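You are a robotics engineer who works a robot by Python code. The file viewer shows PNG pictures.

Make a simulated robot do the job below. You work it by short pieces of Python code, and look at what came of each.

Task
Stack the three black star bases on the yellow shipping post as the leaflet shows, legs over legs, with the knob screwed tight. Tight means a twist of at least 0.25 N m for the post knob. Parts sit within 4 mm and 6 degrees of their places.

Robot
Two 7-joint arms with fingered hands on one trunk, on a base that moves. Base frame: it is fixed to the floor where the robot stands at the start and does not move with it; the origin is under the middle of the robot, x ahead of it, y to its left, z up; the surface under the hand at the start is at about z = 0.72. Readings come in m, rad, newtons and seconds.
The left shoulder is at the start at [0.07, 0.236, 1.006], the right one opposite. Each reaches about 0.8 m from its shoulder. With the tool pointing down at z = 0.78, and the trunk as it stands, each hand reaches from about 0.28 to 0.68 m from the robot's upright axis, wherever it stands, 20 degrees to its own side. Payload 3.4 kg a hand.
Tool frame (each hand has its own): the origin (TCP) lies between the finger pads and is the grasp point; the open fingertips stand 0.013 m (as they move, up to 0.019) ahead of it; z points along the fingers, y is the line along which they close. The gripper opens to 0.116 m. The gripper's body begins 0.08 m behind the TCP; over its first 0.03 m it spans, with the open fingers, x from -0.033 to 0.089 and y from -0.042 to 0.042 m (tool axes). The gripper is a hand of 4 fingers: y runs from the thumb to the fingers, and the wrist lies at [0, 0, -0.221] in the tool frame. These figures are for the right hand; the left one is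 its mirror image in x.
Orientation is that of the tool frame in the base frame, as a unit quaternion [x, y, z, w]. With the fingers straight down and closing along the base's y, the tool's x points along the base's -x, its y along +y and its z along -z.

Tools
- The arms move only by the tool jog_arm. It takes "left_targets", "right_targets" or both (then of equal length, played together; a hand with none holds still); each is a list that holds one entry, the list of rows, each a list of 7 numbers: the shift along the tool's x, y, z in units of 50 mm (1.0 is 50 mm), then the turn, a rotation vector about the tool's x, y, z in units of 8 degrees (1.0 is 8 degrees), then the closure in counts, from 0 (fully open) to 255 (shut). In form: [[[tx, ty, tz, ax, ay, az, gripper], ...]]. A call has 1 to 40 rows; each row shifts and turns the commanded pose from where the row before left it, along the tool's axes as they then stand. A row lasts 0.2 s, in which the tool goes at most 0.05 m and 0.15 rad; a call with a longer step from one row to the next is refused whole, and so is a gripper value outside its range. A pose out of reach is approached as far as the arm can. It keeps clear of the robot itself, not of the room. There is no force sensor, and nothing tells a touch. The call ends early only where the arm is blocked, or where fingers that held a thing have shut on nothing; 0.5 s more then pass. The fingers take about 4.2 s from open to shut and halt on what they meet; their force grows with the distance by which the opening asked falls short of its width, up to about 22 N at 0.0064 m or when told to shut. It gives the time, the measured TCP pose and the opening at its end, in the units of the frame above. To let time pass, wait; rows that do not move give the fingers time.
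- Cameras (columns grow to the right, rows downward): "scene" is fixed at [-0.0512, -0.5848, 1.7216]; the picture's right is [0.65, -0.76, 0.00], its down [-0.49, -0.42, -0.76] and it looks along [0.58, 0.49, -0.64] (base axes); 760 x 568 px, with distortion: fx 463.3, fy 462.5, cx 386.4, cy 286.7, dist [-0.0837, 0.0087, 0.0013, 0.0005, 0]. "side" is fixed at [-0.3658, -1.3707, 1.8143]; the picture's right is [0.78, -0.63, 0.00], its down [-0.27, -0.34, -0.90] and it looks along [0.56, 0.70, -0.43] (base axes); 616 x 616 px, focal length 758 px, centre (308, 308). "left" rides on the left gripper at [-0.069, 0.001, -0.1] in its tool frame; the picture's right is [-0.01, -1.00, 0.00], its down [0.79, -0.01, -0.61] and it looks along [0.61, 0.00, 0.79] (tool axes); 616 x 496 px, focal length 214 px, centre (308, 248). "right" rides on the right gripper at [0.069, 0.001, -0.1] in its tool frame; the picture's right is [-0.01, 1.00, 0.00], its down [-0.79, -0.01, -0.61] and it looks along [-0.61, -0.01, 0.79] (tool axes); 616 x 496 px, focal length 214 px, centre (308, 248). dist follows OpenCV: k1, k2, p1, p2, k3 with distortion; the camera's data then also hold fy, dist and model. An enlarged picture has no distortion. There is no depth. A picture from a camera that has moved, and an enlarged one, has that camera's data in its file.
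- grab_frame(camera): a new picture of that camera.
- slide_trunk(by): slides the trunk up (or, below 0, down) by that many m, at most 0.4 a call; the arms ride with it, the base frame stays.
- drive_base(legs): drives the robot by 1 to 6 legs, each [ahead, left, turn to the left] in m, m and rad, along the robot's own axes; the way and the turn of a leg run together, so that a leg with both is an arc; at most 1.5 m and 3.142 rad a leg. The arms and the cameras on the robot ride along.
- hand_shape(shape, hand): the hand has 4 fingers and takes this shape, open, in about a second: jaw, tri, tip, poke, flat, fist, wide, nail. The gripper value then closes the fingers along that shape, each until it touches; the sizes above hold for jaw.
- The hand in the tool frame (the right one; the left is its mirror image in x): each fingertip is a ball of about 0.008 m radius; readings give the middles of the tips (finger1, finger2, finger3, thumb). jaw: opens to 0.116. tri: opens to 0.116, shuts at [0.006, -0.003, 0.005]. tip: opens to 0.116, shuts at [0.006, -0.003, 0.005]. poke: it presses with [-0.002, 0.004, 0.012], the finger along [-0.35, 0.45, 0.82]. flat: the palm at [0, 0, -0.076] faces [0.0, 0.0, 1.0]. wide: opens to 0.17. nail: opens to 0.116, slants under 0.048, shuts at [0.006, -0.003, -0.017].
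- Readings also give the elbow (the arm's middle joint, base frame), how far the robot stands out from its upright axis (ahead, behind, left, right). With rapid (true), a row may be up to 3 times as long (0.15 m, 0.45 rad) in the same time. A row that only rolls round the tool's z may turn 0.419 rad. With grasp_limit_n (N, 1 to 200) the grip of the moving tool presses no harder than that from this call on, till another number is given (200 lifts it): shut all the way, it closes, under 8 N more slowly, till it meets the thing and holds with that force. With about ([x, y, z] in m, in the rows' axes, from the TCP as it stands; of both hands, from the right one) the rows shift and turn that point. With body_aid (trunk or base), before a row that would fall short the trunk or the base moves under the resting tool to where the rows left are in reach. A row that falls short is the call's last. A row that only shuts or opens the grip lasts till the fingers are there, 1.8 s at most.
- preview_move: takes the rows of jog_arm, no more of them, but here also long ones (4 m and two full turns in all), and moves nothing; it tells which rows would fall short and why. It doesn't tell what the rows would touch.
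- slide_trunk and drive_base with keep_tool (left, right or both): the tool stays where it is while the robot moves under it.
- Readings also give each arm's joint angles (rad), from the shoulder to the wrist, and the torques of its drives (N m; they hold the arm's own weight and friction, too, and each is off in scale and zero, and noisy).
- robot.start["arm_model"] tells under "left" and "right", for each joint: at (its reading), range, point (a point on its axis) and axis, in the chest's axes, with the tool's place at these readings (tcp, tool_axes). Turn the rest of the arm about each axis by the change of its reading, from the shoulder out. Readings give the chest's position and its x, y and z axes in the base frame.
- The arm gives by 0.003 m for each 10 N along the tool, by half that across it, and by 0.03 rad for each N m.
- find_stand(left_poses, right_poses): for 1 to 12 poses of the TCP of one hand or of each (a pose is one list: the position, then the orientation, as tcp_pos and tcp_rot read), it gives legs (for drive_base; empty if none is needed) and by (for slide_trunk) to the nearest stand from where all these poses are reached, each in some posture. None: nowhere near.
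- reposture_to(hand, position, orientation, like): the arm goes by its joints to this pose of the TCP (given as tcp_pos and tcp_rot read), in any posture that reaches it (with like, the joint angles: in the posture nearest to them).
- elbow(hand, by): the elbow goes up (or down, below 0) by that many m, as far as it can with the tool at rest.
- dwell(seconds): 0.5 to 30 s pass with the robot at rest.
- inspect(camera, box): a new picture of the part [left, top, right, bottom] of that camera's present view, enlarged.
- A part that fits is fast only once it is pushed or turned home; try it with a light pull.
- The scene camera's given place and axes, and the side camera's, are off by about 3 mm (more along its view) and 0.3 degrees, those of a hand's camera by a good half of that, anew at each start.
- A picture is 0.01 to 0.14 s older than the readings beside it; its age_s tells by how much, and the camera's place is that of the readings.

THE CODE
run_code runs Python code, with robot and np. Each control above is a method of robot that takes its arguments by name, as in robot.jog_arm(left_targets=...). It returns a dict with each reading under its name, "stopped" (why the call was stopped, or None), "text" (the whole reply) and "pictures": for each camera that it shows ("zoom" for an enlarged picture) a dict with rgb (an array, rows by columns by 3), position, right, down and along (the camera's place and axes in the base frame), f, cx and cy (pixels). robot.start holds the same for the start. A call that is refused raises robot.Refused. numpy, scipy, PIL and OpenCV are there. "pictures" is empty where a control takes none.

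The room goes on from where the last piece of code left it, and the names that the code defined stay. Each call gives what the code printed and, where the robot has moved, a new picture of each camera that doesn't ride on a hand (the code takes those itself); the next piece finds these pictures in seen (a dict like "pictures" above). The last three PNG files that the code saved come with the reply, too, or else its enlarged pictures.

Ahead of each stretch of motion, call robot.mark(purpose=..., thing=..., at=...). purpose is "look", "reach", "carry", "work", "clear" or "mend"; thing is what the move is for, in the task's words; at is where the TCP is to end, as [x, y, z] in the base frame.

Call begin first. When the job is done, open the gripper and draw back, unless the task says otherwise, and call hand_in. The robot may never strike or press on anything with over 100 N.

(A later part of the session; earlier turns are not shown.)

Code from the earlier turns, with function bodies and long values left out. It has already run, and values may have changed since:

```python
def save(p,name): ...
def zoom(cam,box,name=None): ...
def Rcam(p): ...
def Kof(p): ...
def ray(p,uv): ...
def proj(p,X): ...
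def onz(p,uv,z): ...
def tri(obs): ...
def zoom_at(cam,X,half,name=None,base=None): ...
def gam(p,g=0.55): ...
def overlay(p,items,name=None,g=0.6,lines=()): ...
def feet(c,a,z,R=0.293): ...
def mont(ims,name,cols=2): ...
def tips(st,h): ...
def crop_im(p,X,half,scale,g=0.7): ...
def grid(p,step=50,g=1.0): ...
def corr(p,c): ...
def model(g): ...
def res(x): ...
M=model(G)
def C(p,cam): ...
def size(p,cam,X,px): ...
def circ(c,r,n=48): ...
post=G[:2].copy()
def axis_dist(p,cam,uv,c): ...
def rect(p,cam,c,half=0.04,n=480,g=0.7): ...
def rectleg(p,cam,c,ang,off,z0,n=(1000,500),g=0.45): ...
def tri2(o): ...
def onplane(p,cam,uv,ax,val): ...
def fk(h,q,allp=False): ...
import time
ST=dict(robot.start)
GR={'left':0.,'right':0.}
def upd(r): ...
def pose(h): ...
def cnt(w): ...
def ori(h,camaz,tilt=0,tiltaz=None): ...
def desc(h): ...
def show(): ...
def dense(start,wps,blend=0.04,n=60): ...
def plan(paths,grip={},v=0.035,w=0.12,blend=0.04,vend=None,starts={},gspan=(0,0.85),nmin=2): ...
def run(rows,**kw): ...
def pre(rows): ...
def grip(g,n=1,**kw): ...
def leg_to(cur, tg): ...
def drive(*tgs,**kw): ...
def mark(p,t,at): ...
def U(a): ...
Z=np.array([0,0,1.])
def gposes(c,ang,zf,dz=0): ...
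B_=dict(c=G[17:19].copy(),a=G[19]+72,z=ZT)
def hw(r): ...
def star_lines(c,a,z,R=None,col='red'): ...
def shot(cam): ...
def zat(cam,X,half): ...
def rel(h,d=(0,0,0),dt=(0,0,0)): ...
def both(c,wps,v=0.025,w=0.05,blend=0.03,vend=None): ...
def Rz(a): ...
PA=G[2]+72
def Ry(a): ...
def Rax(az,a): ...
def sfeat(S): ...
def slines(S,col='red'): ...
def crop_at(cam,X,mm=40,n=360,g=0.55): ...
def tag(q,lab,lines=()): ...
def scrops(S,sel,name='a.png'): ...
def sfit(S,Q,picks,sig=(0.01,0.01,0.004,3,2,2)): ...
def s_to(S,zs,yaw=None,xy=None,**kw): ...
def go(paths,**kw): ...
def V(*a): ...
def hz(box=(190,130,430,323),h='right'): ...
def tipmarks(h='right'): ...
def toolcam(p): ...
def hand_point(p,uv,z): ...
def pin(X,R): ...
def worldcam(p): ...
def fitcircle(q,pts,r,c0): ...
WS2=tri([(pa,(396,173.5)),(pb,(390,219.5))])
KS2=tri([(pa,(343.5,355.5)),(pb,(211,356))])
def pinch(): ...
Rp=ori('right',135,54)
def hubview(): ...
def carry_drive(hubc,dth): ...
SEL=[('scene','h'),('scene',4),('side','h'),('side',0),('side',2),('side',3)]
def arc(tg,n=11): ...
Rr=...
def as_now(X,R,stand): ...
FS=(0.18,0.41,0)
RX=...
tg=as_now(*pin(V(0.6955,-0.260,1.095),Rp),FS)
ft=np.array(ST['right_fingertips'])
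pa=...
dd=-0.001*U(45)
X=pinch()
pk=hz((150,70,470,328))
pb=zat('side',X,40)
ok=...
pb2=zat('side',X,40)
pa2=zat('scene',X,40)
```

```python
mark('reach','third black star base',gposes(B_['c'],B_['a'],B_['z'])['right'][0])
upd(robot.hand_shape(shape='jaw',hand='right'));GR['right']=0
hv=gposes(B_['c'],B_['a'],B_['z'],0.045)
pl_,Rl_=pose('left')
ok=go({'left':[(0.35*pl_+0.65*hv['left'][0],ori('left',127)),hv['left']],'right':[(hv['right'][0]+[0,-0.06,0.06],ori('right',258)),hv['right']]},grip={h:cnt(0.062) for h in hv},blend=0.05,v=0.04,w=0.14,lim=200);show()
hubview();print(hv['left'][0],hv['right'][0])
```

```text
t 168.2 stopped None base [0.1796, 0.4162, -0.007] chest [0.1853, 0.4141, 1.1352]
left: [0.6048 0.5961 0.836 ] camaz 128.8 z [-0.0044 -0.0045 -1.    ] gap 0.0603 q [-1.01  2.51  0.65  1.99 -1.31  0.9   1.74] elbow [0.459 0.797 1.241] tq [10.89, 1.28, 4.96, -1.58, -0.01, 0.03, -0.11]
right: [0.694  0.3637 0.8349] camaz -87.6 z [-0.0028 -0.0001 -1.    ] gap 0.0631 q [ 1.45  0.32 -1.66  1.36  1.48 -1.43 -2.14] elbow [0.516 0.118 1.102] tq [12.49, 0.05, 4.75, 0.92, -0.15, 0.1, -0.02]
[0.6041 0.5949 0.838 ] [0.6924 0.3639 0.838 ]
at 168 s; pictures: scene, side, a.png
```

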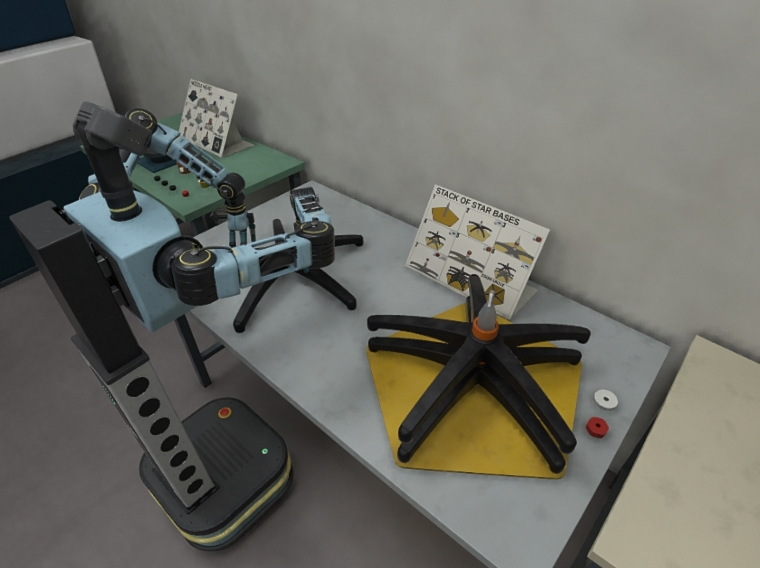

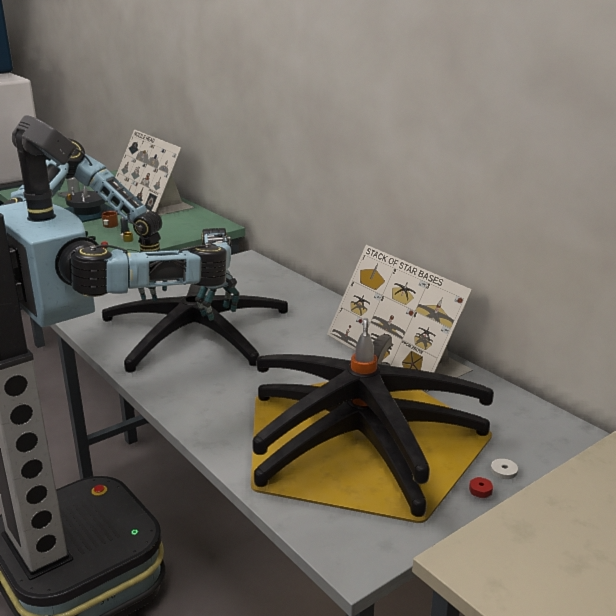

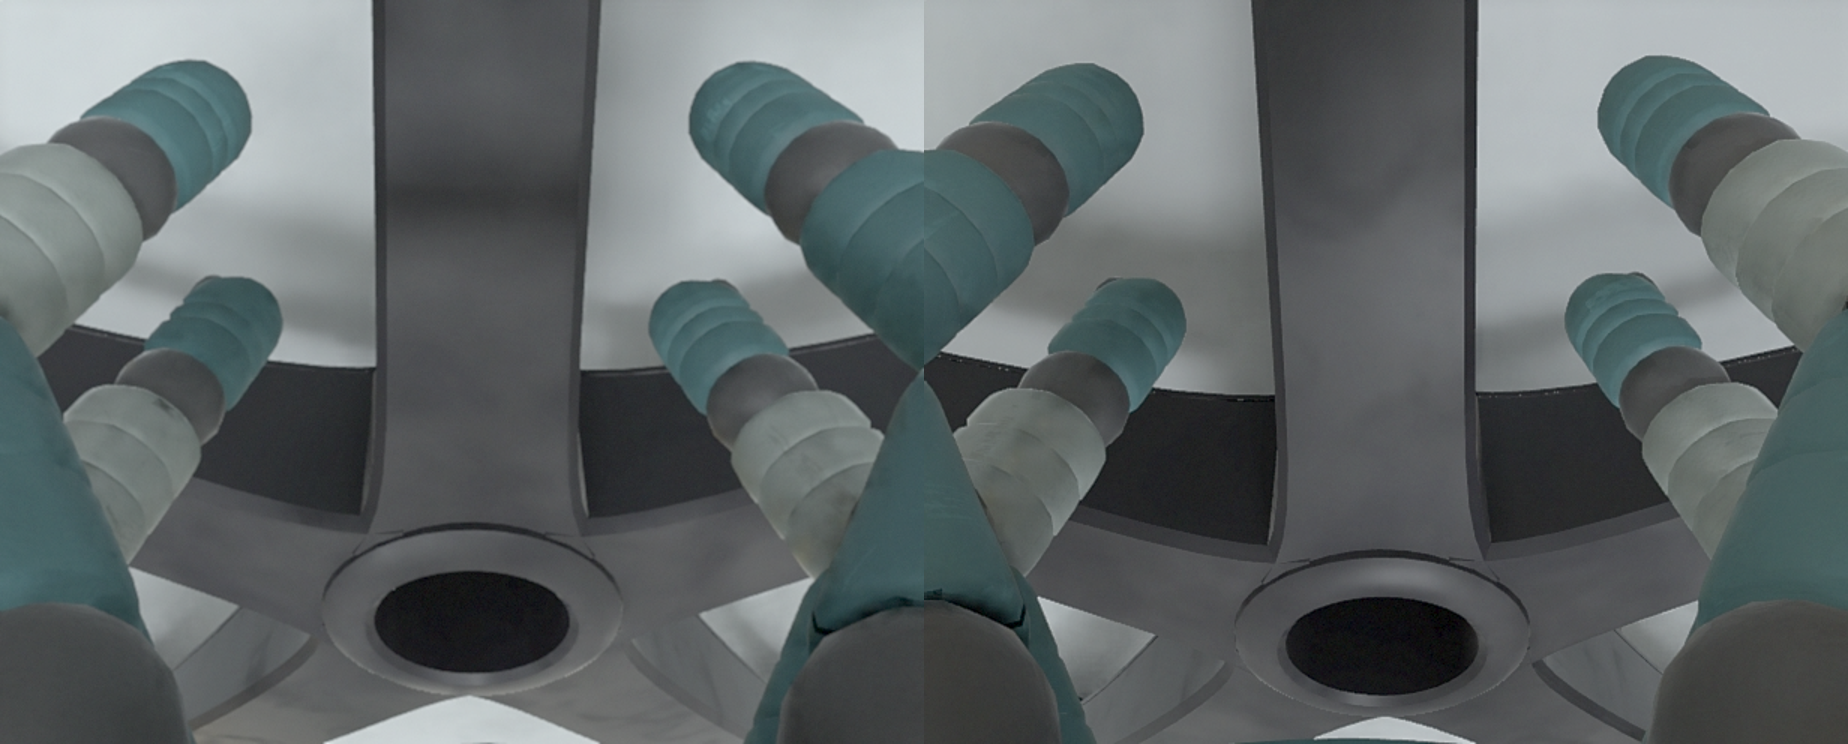

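```python
ok=go({'left':[rel('left',(0,0,-0.045),(0,-0.002,0))],'right':[(rel('right',(0,0,-0.042))[0],ori('right',272.9))]},grip={'left':cnt(0.052),'right':cnt(0.052)},v=0.02)
if ok:
    r=grip({'left':255,'right':255},grasp_limit_n=200);show()
    print(ST['left_fingertips'],ST['right_fingertips'])
    c=np.r_[B_['c'],B_['z']+0.1027]
    mark('carry','third black star base',gposes(post,PA,0.905)['right'][0])
    Rf=Rax(100,-1.8)*Rz(-12)
    rows=both(c,[((0,0,0.05),Rax(110,-1.0)),((0,0.008,0.344),Rf)],v=0.028,w=0.06);r=pre(rows)
    if 'every row' in r['text'] and 0.033<ST['left_finger_gap']<0.04 and 0.033<ST['right_finger_gap']<0.04:
        r=run(rows);show();print(ST['left_fingertips'],ST['right_fingertips'])
        hubc=c+[-0.001,0.008,0.341];Lk=star_lines(hubc,116.9,hubc[2]-0.1027)
        mont([overlay(zat('scene',hubc-0.05*Z,95),[],lines=Lk),overlay(zat('side',hubc-0.05*Z,125),[],lines=Lk)],'a.png')
```

```text
t 171.3 stopped None base [0.1797, 0.4162, -0.007] chest [0.1857, 0.4152, 1.1372]
left: [0.6063 0.5979 0.7919] camaz 129.0 z [-0.0017 -0.0036 -1.    ] gap 0.0369 q [-1.11  2.57  0.61  1.94 -1.39  0.8   1.78] elbow [0.478 0.784 1.222] tq [11.1, 2.11, 5.42, -0.2, 0.4, -0.43, 0.06]
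right: [0.6937 0.3642 0.7927] camaz -86.9 z [ 0.0072 -0.0041 -1.    ] gap 0.0368 q [ 1.4   0.3  -1.71  1.32  1.44 -1.35 -2.15] elbow [0.514 0.126 1.086] tq [12.69, -1.03, 5.16, 1.61, 0.34, 0.09, -0.01]
[[-0.0189, 0.0236, 0.0043], [0.0193, 0.0258, 0.0037], [0.0187, -0.0271, 0.0039], [-0.0191, -0.0253, 0.0042]] [[0.0188, 0.0236, 0.0043], [-0.0193, 0.0261, 0.0044], [-0.0187, -0.0274, 0.0041], [0.0192, -0.0249, 0.0036]]
14 rows: every row is in reach
left fingertips at the last pose, as now bent (base frame): [[0.601, 0.624, 1.13], [0.616, 0.59, 1.13], [0.664, 0.614, 1.132], [0.645, 0.647, 1.131]]
right fingertips at the last pose, as now bent (base frame): [[0.642, 0.357, 1.131], [0.646, 0.395, 1.132], [0.698, 0.387, 1.133], [0.691, 0.35, 1.133]]
t 174.6 stopped None base [0.1796, 0.4162, -0.007] chest [0.1861, 0.4144, 1.1359]
left: [0.6311 0.6185 1.136 ] camaz 116.8 z [ 0.0216  0.0008 -0.9998] gap 0.0373 q [-0.56  2.44  0.96  1.66 -0.87  1.64  1.22] elbow [0.387 0.811 1.315] tq [12.7, 3.98, 8.13, -4.59, 0.14, -0.6, -0.07]
right: [0.6705 0.3736 1.1387] camaz -98.6 z [ 0.0241 -0.0004 -0.9997] gap 0.0368 q [ 2.04  0.25 -1.51  1.22  1.92 -1.86 -1.95] elbow [0.492 0.136 1.258] tq [15.63, 0.63, 7.22, -1.5, 0.09, 0.89, 0.05]
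[[-0.0189, 0.0236, 0.0043], [0.0193, 0.0258, 0.0037], [0.0192, -0.0281, 0.0047], [-0.0191, -0.0253, 0.0042]] [[0.0188, 0.0236, 0.0043], [-0.0193, 0.0261, 0.0044], [-0.0187, -0.0274, 0.0041], [0.0192, -0.0249, 0.0036]]
at 175 s; pictures: scene, side, a.png
```

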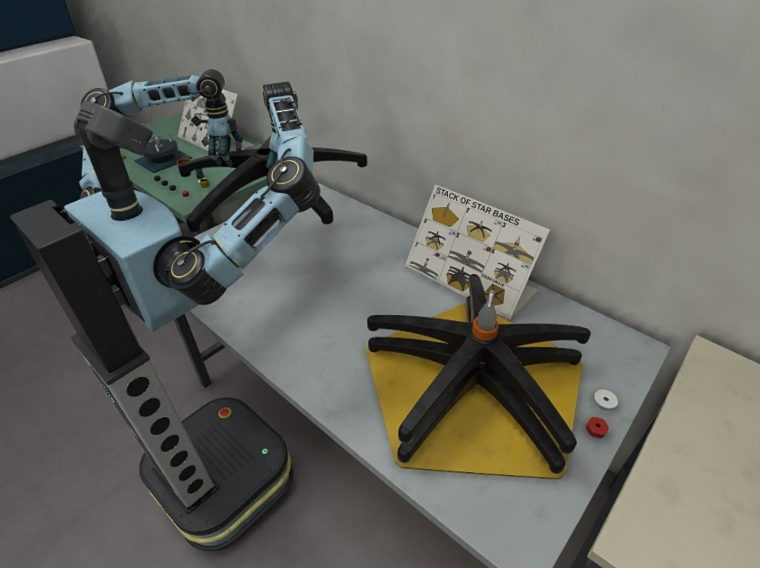

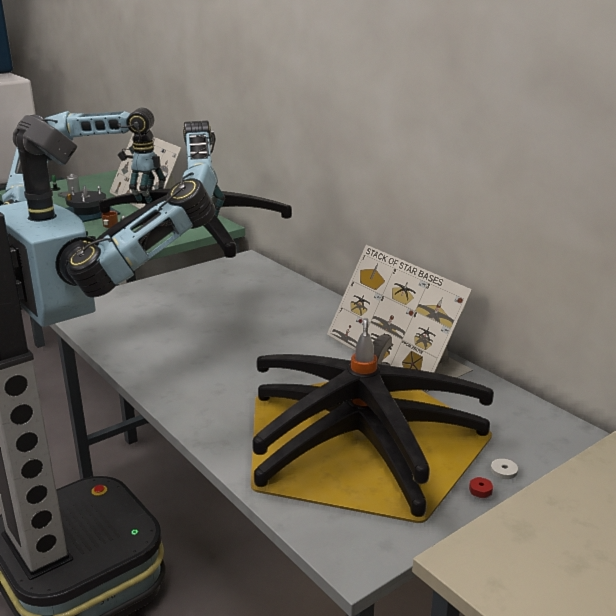

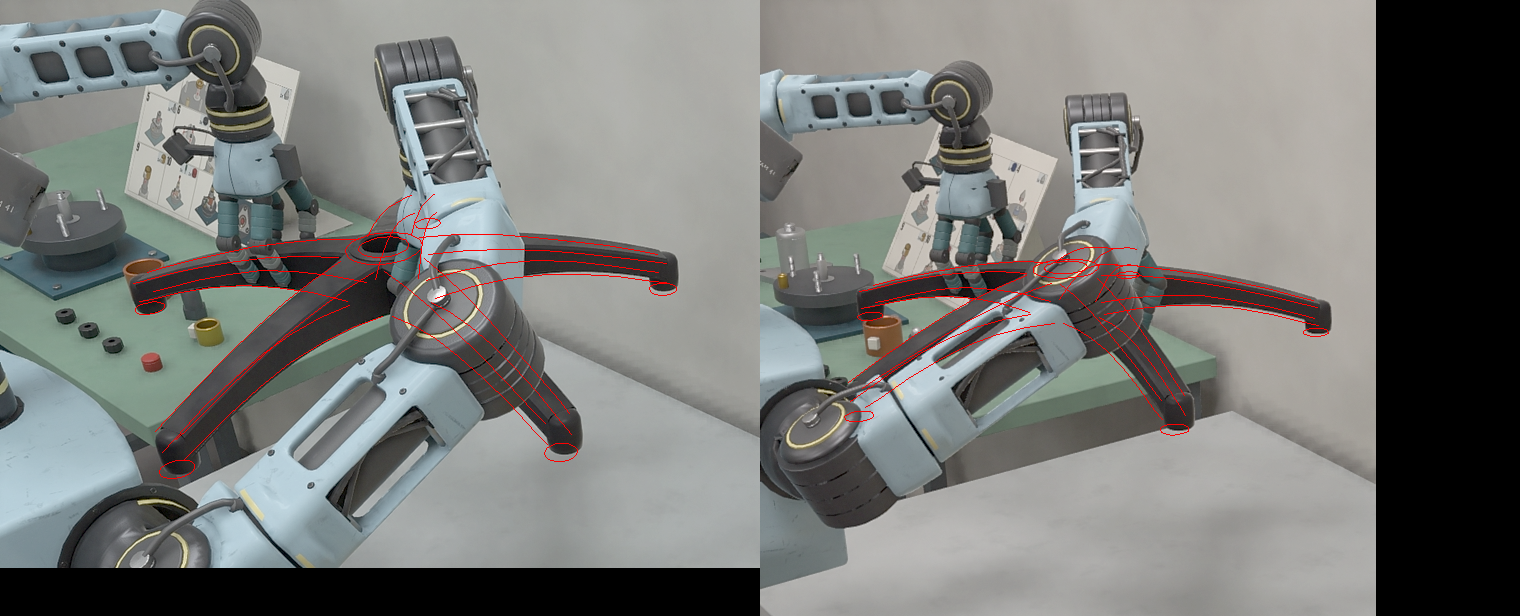

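```python
hubc=hubc+[0.002,0,0.001]
hc,da=carry_drive(hubc,-10.1);print(hc,da)
S=np.r_[hc,117.1+da,0,0]
time.sleep(1.5)
Q=scrops(S,SEL)
```

```text
t 178.5 stopped None base [0.1849, -0.2589, -0.194] chest [0.1891, -0.255, 1.1356]
left: [ 0.663  -0.1351  1.1359] camaz 106.3 z [ 0.0184 -0.0088 -0.9998] gap 0.0373 q [-0.56  2.43  0.96  1.66 -0.87  1.63  1.22] elbow [0.456 0.094 1.313] tq [12.32, 3.18, 8.13, -4.38, 0.11, -0.68, -0.09]
right: [ 0.6559 -0.3859  1.1376] camaz -109.3 z [ 0.0246 -0.007  -0.9997] gap 0.0367 q [ 2.04  0.25 -1.51  1.23  1.92 -1.86 -1.95] elbow [ 0.439 -0.587  1.261] tq [15.43, 0.24, 6.95, -1.65, 0.03, 0.75, 0.01]
[ 0.6959 -0.2616  1.1661] -10.761119805960675
at 179 s; pictures: scene, side, a.png
```

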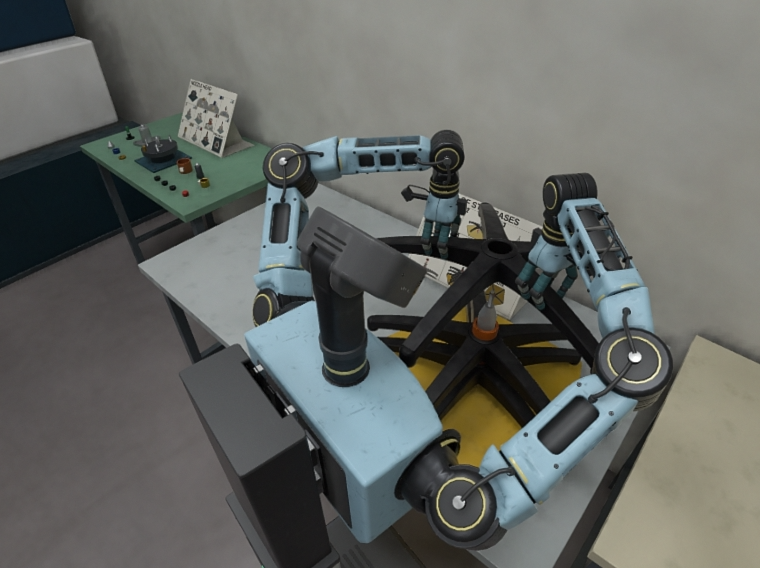

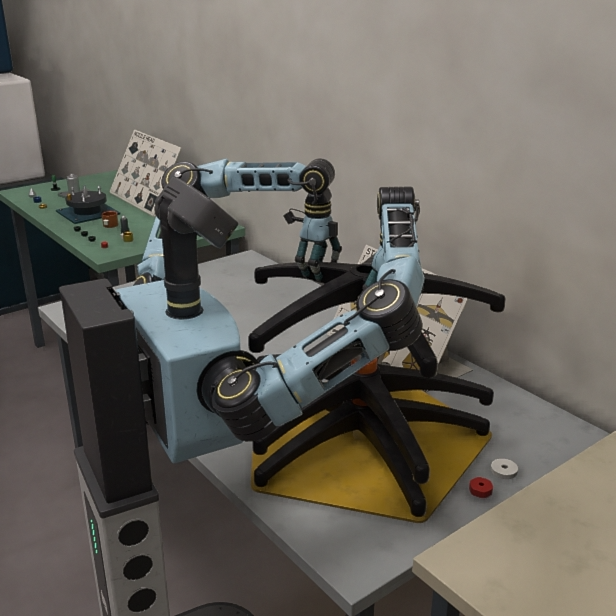

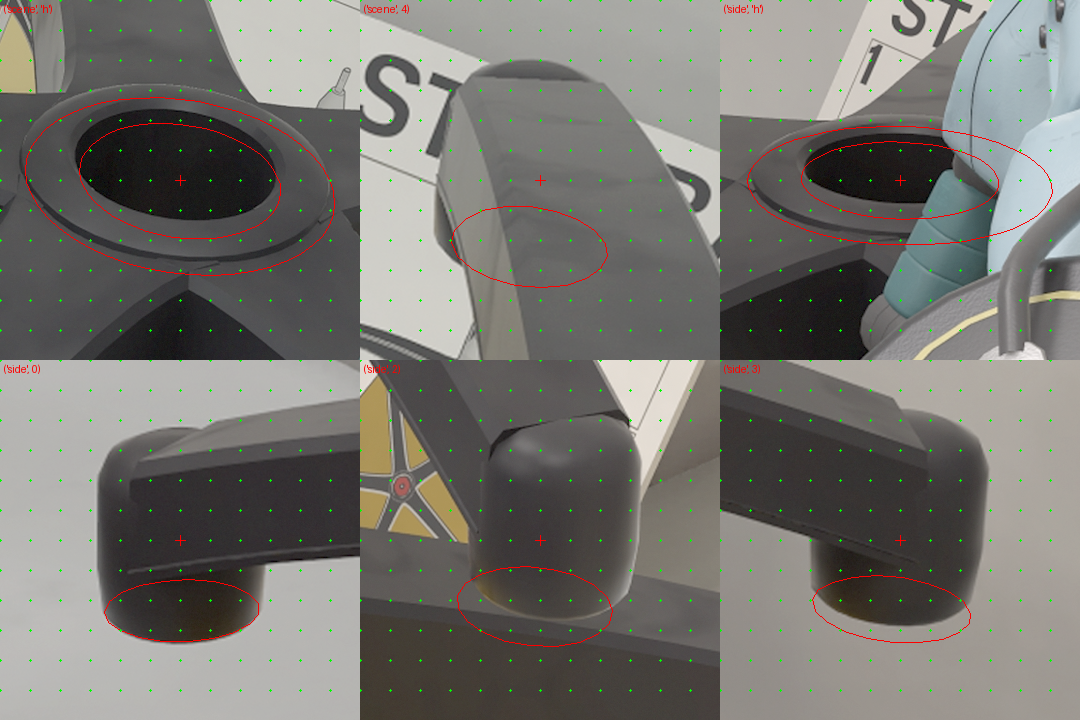

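```python
S=sfit(S,Q,{('scene','h'):(175.5,164.5),('scene',4):(164,165),('side','h'):(183,168),('side',0):(181,175.5),('side',2):(196,157),('side',3):(179.5,157.5)})
rows,S2=s_to(S,[1.125,1.04],v=0.02);r=pre(rows)
if 'every row' in r['text']:
    run(rows);S=S2;show()
    Q=scrops(S,[('scene','h'),('scene',4),('side',1),('side',0),('side',2),('side',3)])
```

```text
fit [  0.7004  -0.2578   1.1667 106.8273  -0.2298   0.0006] 
sd [0.0009 0.0007 0.0006 0.101  0.1089 0.1297] 
res [ 0.4 -0.2 -0.  -0.   0.   0.4 -0.1  0.  -0.3 -0.2 -0.4 -0.2  0.5  0.4  0.2  0.2 -0.1  0. ]
9 rows: every row is in reach
left fingertips at the last pose, as now bent (base frame): [[0.631, -0.129, 1.005], [0.64, -0.166, 1.005], [0.691, -0.151, 1.006], [0.678, -0.115, 1.006]]
right fingertips at the last pose, as now bent (base frame): [[0.624, -0.4, 1.006], [0.634, -0.364, 1.007], [0.684, -0.381, 1.008], [0.67, -0.416, 1.008]]
t 181.0 stopped None base [0.1848, -0.2589, -0.194] chest [0.1884, -0.2566, 1.1364]
left: [ 0.6596 -0.1397  1.0085] camaz 106.5 z [ 0.0052 -0.0064 -1.    ] gap 0.037 q [-0.71  2.37  0.84  1.9  -1.04  1.34  1.32] elbow [0.479 0.106 1.285] tq [13.02, 2.31, 7.75, -3.52, -0.31, 0.02, -0.17]
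right: [ 0.6542 -0.3911  1.0103] camaz -108.8 z [ 0.0232  0.0019 -0.9997] gap 0.0367 q [ 1.84  0.37 -1.62  1.51  1.8  -1.62 -1.86] elbow [ 0.447 -0.62   1.208] tq [15.79, 1.38, 7.77, -1.49, -0.67, 0.34, 0.04]
at 181 s; pictures: scene, side, a.png
```

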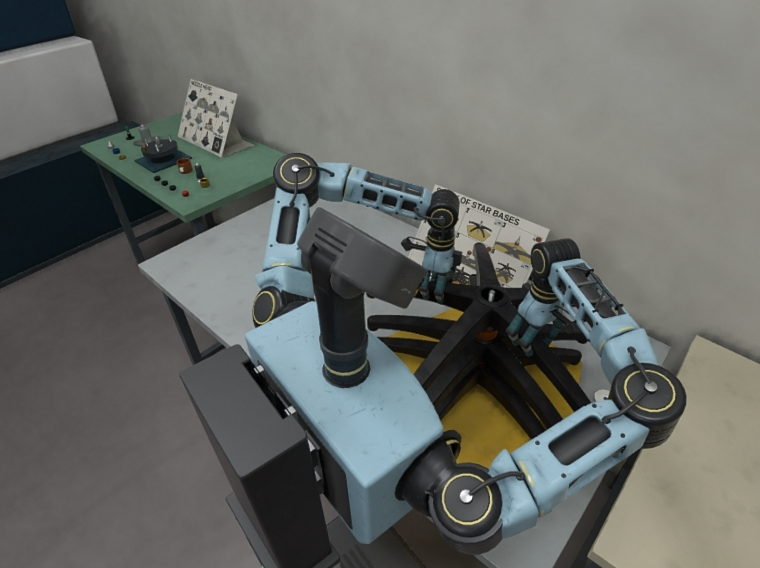

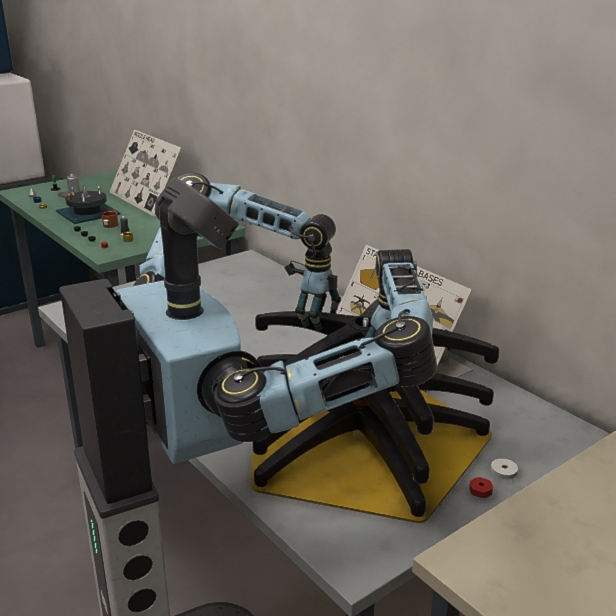

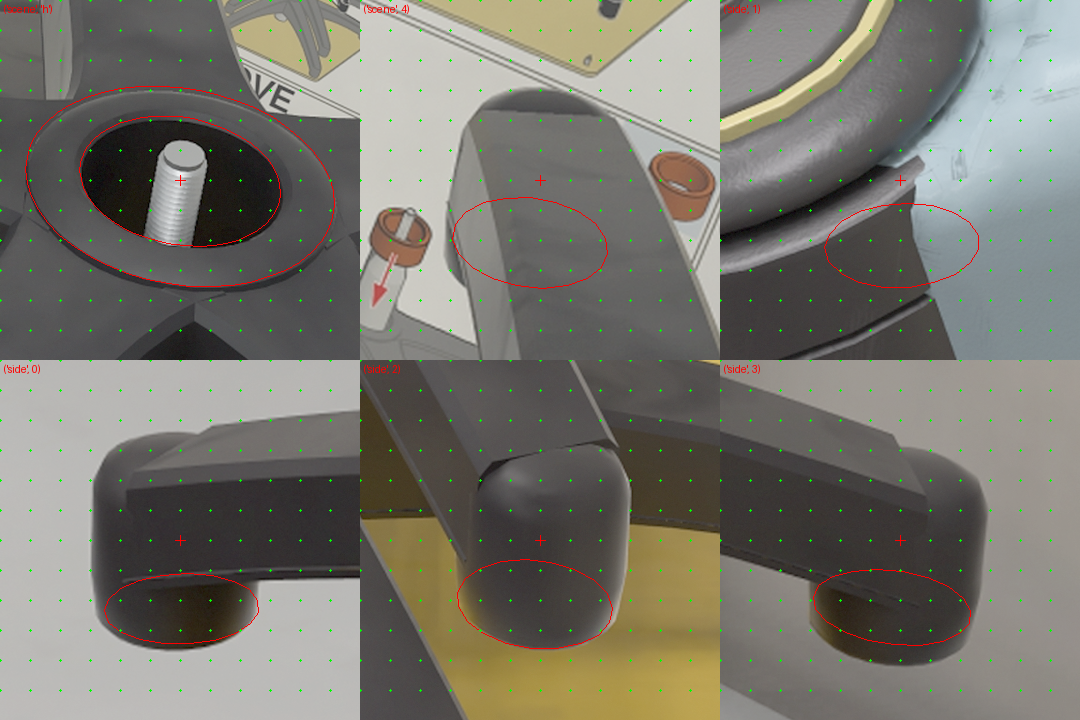

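```python
S=sfit(S,Q,{('scene','h'):(181,182),('scene',4):(176,192),('side',0):(175,182),('side',2):(184,186),('side',3):(178,196.5)})
rows,S2=s_to(S,[1.02,1.0035],v=0.012,vend=0.007,blend=0.005);r=pre(rows)
if 'every row' in r['text']:
    r=run(rows);S=S2;S[2]=1.008;show()
    if not r['stopped']:
        mark('clear','third black star base',V(0.73,-0.54,1.02))
        grip({'left':cnt(0.056),'right':cnt(0.056)})
        ok=go({'left':[rel('left',(0,0,0.055)),(V(0.58,-0.03,1.04),ori('left',112))],'right':[rel('right',(0,0,0.06)),(V(0.70,-0.53,1.03),ori('right',225))]},grip={'left':cnt(0.075),'right':cnt(0.075)},blend=0.02);show()
    Q=scrops(S,[('scene','h'),('scene',4),('scene',1),('side',0),('side',2),('side',3)])
```

```text
fit [  0.699   -0.2613   1.0386 107.1646   0.1477   0.5033] 
sd [0.0011 0.0007 0.001  0.103  0.1193 0.1395] 
res [ 0.2  0.5 -0.5  0.   0.7 -0.3 -0.3 -0.4 -0.3 -0.3  0.1 -0.  -0.3  0.   0.1  0.3]
6 rows: every row is in reach
left fingertips at the last pose, as now bent (base frame): [[0.631, -0.129, 0.969], [0.64, -0.166, 0.969], [0.692, -0.15, 0.971], [0.678, -0.115, 0.97]]
right fingertips at the last pose, as now bent (base frame): [[0.623, -0.4, 0.971], [0.635, -0.364, 0.971], [0.684, -0.381, 0.973], [0.669, -0.416, 0.973]]
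t 182.6 stopped None base [0.1848, -0.2589, -0.194] chest [0.188, -0.2573, 1.1362]
left: [ 0.6589 -0.1405  0.975 ] camaz 106.4 z [ 0.0192 -0.0044 -0.9998] gap 0.0367 q [-0.75  2.37  0.79  1.94 -1.1   1.25  1.35] elbow [0.484 0.107 1.278] tq [11.13, 3.19, 7.09, -3.37, -0.1, -0.23, -0.06]
right: [ 0.6532 -0.3897  0.978 ] camaz -109.2 z [ 0.0351 -0.0045 -0.9994] gap 0.0365 q [ 1.79  0.38 -1.64  1.56  1.74 -1.56 -1.83] elbow [ 0.446 -0.625  1.19 ] tq [14.02, 0.48, 7.12, -0.55, -0.28, 0.43, -0.07]
t 186.0 stopped None base [0.1848, -0.2589, -0.194] chest [0.1858, -0.2562, 1.1363]
left: [ 0.58   -0.0298  1.041 ] camaz 111.8 z [ 0.0056  0.0011 -1.    ] gap 0.074 q [-0.3   1.83  0.67  2.23 -1.16  1.69  1.38] elbow [0.392 0.209 1.216] tq [6.19, 6.17, 5.18, -2.12, -0.1, 0.1, -0.13]
right: [ 0.6998 -0.5318  1.0285] camaz -135.0 z [-0.0045  0.0003 -1.    ] gap 0.0734 q [ 1.86  0.52 -1.66  1.23  1.79 -1.7  -1.83] elbow [ 0.426 -0.659  1.207] tq [13.4, -0.87, 4.51, -0.21, -0.16, 0.08, -0.02]
at 186 s; pictures: scene, side, a.png
```

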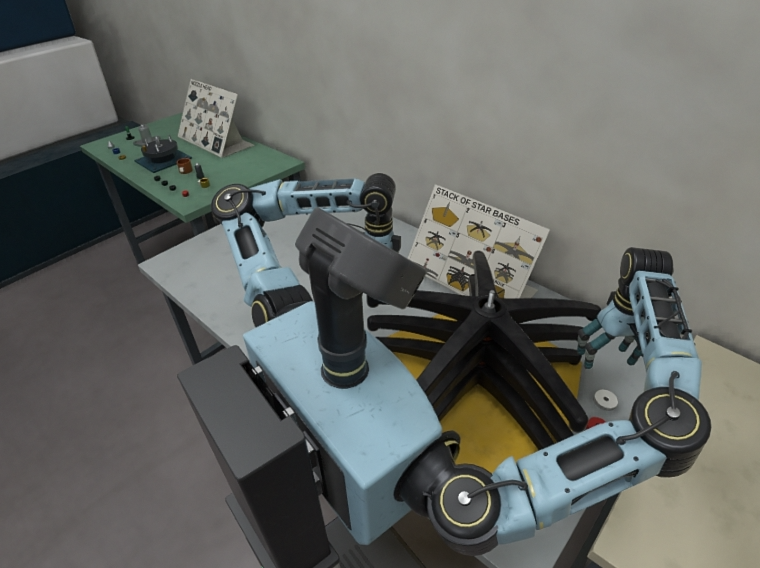

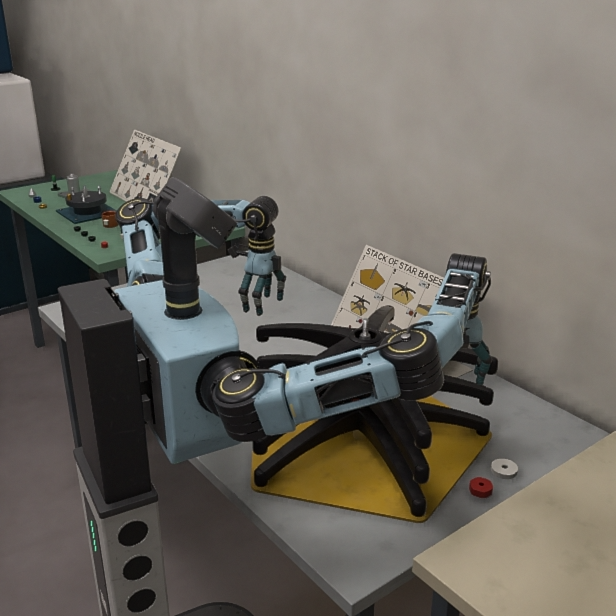

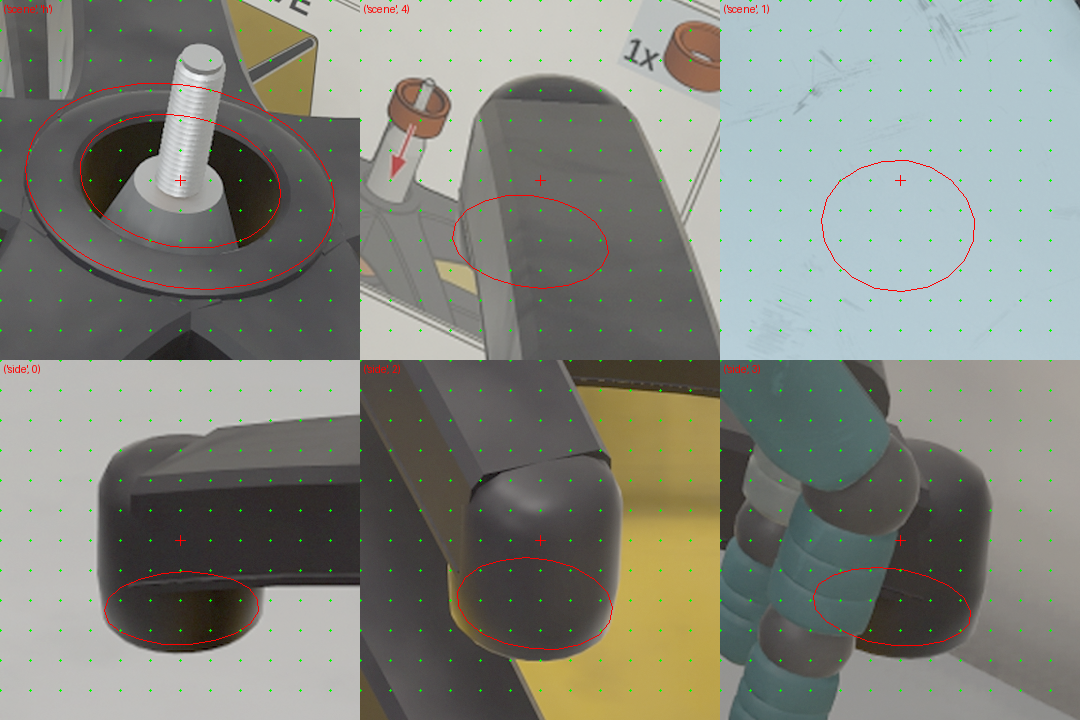

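```python
W2=WS2[0];K2=KS2[0]
mark('reach','washer',np.r_[W2[:2],0.736])
r=drive((0.24,-0.26,12),keep_tool='right');show()
Ro=ori('right',190)
if not r['stopped']:
    r=pre(plan({'right':[(V(0.85,-0.565,0.95),Ro),(np.r_[W2[:2],0.735],Ro)]}))
    if 'every row' in r['text']:
        ok=go({'right':[(V(0.855,-0.565,0.95),ori('right',195)),(np.r_[W2[:2],0.775],Ro)]},grip={'right':cnt(0.066)},blend=0.07);show()
        pk=hz();mont([overlay(p,tipmarks(),lines=[(circ(W2,0.0299),'lime')],g=0.8) for p in (worldcam(pk),zat('side',W2+0.02*Z,45))],'a.png')
```

```text
t 189.8 stopped None base [0.2347, -0.2535, 0.217] chest [0.239, -0.2571, 1.1375]
left: [0.5129 0.1067 1.0401] camaz 135.0 z [ 0.0004  0.0063 -1.    ] gap 0.0742 q [-0.3   1.84  0.67  2.23 -1.15  1.69  1.38] elbow [0.247 0.252 1.216] tq [5.5, 6.98, 5.41, -2.27, -0.02, 0.03, -0.11]
right: [ 0.6988 -0.5305  1.0297] camaz -134.8 z [-0.0026  0.0011 -1.    ] gap 0.0735 q [ 1.96  1.42 -1.62  1.98  1.76 -1.85 -1.56] elbow [ 0.478 -0.72   1.164] tq [6.29, -2.76, 4.88, -0.09, -0.07, -0.02, -0.07]
13 rows: every row is in reach
right fingertips at the last pose, as now bent (base frame): [[0.84, -0.519, 0.73], [0.877, -0.512, 0.729], [0.893, -0.601, 0.729], [0.855, -0.608, 0.73]]
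t 193.1 stopped None base [0.2347, -0.2535, 0.215] chest [0.2402, -0.2582, 1.1375]
left: [0.5129 0.1066 1.0401] camaz 135.0 z [ 0.0004  0.0063 -1.    ] gap 0.0742 q [-0.3   1.83  0.67  2.23 -1.16  1.69  1.38] elbow [0.247 0.252 1.216] tq [5.51, 7.03, 5.42, -2.16, -0.03, 0.02, -0.1]
right: [ 0.867  -0.5597  0.7756] camaz -170.0 z [ 0.0003 -0.004  -1.    ] gap 0.0666 q [ 1.42  0.89 -1.81  1.    1.68 -1.22 -1.42] elbow [ 0.585 -0.623  1.102] tq [11.63, 1.48, 3.81, -0.13, -0.11, 0.02, -0.06]
at 193 s; pictures: scene, side, a.png
```

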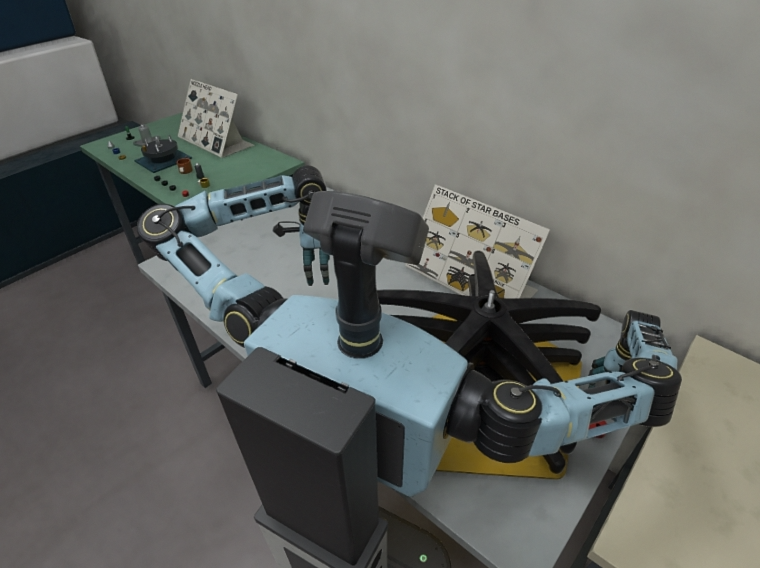

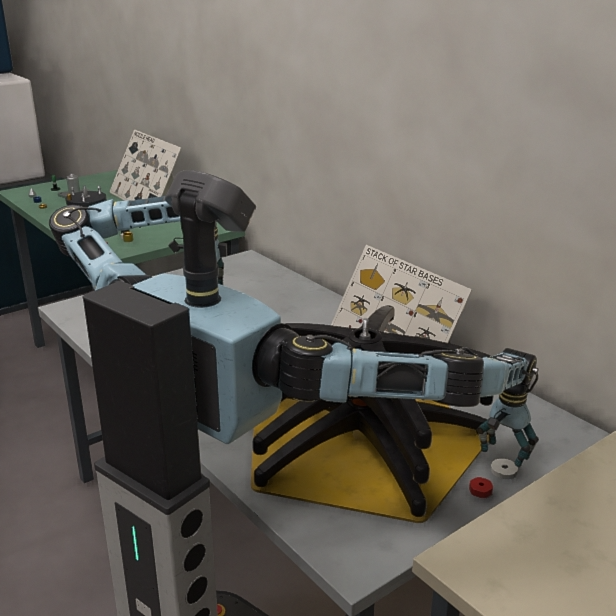

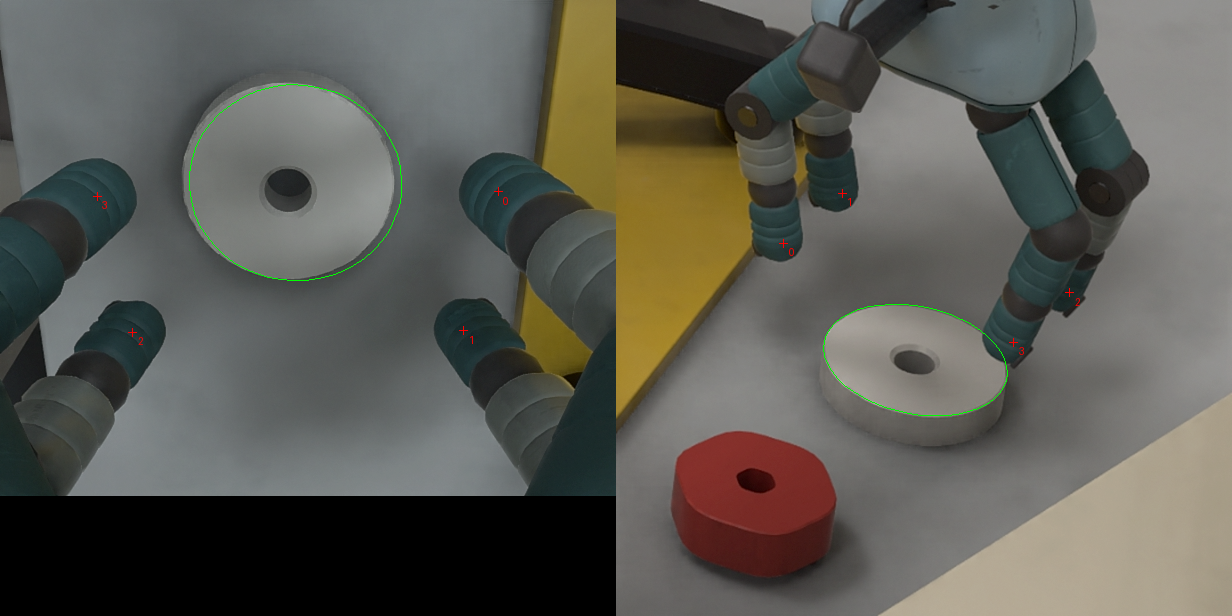

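```python
cW,e=fitcircle(worldcam(pk),[(182.5,182),(394,182),(288,82),(288,281)],0.0299,W2);print(cW,e,hand_point(pk,(288,191),W2[2]),W2)
cW=hand_point(pk,(288,191),W2[2])
ok=go({'right':[(np.r_[cW[:2],0.7358],Ro)]},grip={'right':cnt(0.061)},v=0.014)
if ok:
    grip({'right':255},grasp_limit_n=10);show();print(ST['right_fingertips'])
    pk=hz();mont([overlay(p,[],g=0.8) for p in (pk,zat('side',W2+0.02*Z,35))],'a.png')
```

```text
[ 0.8663 -0.5632  0.7346] [-0.29 -0.29  0.32  0.25] [ 0.8658 -0.5634  0.7344] [ 0.8664 -0.5612  0.7344]
t 196.3 stopped None base [0.2347, -0.2535, 0.215] chest [0.2402, -0.2581, 1.1375]
left: [0.5129 0.1066 1.0401] camaz 135.0 z [ 0.0004  0.0063 -1.    ] gap 0.0742 q [-0.3   1.83  0.67  2.23 -1.16  1.69  1.38] elbow [0.245 0.253 1.214] tq [5.77, 6.37, 5.42, -2.13, -0.04, 0.02, -0.1]
right: [ 0.8651 -0.5645  0.7349] camaz -170.0 z [ 0.0003 -0.004  -1.    ] gap 0.0426 q [ 1.32  0.83 -1.79  0.89  1.7  -1.14 -1.48] elbow [ 0.589 -0.608  1.08 ] tq [12.02, 1.89, 3.2, -0.41, -0.09, 0.07, -0.06]
[[0.0193, 0.0285, 0.0046], [-0.0188, 0.0297, 0.0043], [-0.0183, -0.0295, 0.005], [0.019, -0.0278, 0.0044]]
at 196 s; pictures: scene, side, a.png
```

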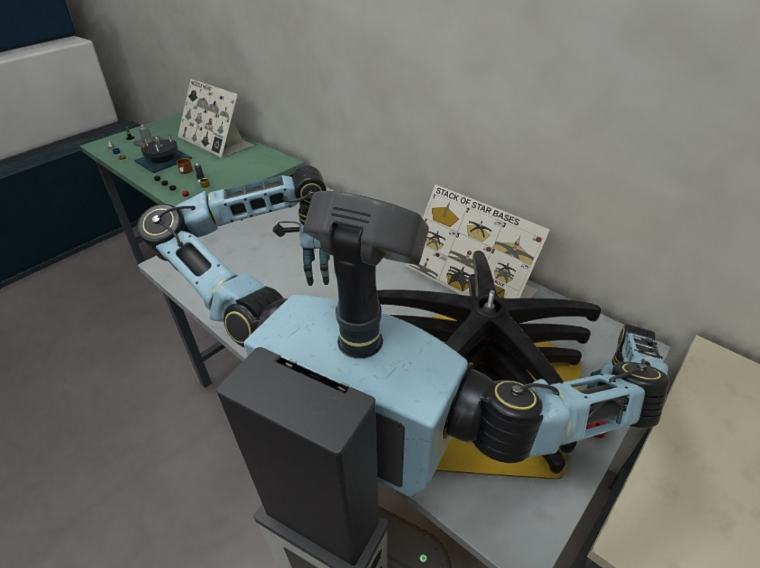

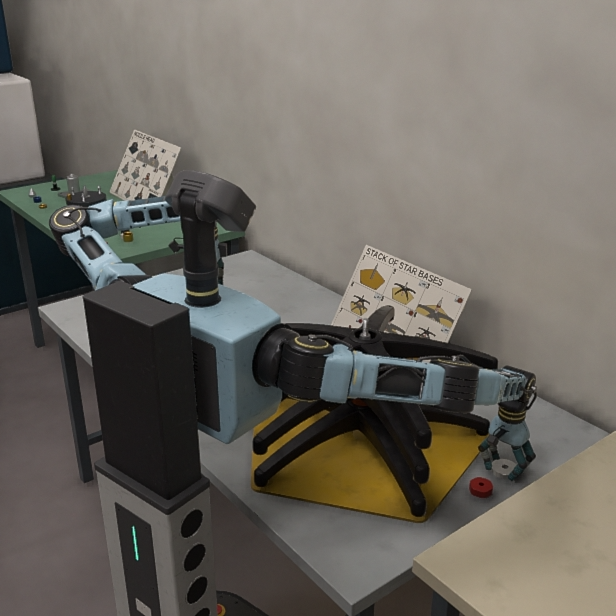

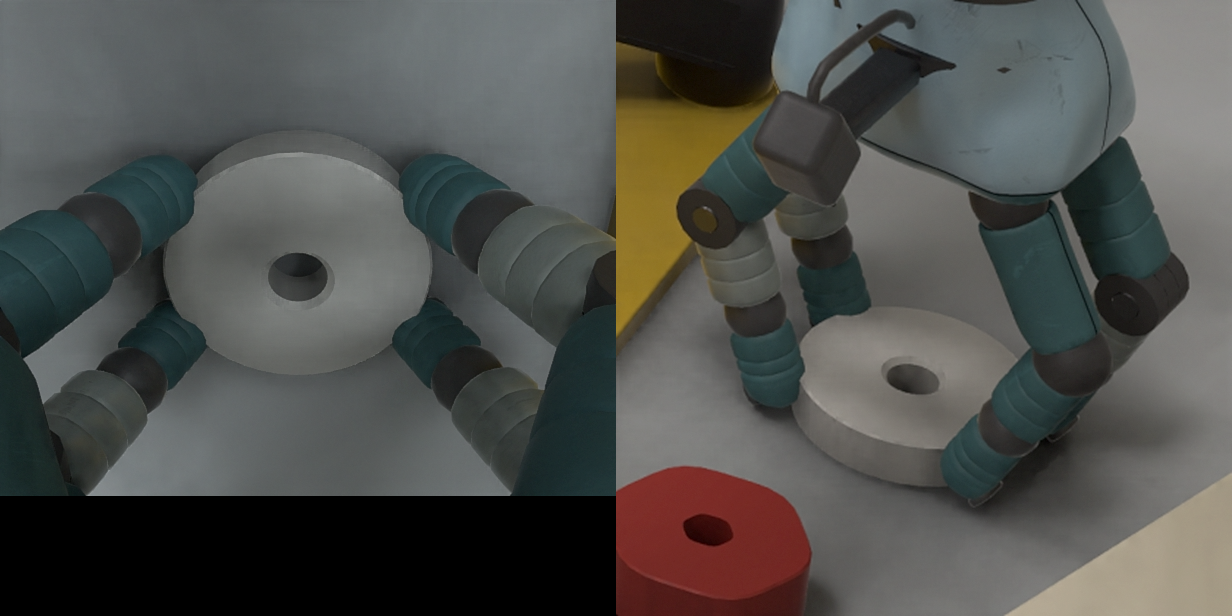

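```python
print(fitcircle(toolcam(pk),[(163,270),(432,268),(297,152),(298,374.5)],0.0299,V(0,0,0)))
mark('carry','washer',np.r_[post,1.02])
Rs=ori('right',293)
ok=go({'right':[(V(0.86,-0.568,0.80),Ro),(V(0.83,-0.555,1.05),ori('right',215)),(np.r_[post+[0.01,-0.03],1.10],ori('right',288)),(np.r_[post,1.076],Rs)]},blend=0.05,v=0.035);show();print(ST['right_fingertips'])
def postviews(z=1.055,lines=(),half=28):
    global pk,pa,pb
    pk=hz((190,90,430,283));pa=zat('scene',np.r_[post,z],half);pb=zat('side',np.r_[post,z],half)
    ax=[([np.r_[post,1.0],np.r_[post,1.09]],'red')]
    mont([overlay(p,[],g=0.75,lines=list(lines)+ax) for p in (pa,pb,worldcam(pk))],'a.png')
postviews()
```

```text
(array([-0.0002, -0.0002,  0.0006]), array([ 0.07,  0.07, -0.07, -0.06]))
t 202.5 stopped None base [0.2347, -0.2535, 0.215] chest [0.2399, -0.2552, 1.1368]
left: [0.5121 0.1074 1.0402] camaz 135.0 z [ 0.0004  0.0063 -1.    ] gap 0.0742 q [-0.3   1.84  0.67  2.23 -1.15  1.69  1.38] elbow [0.245 0.253 1.214] tq [5.76, 6.53, 5.44, -2.15, -0.03, 0.02, -0.11]
right: [ 0.6988 -0.2612  1.0769] camaz -66.7 z [-0.0023  0.0111 -0.9999] gap 0.0427 q [ 1.92  0.58 -1.5   1.67  1.9  -1.79 -2.19] elbow [ 0.61  -0.547  1.222] tq [10.7, 0.12, 4.9, -0.83, -0.14, 0.09, -0.08]
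[[0.0193, 0.0285, 0.0046], [-0.0188, 0.0297, 0.0043], [-0.0183, -0.0295, 0.005], [0.019, -0.0278, 0.0044]]
at 202 s; pictures: scene, side, a.png
```

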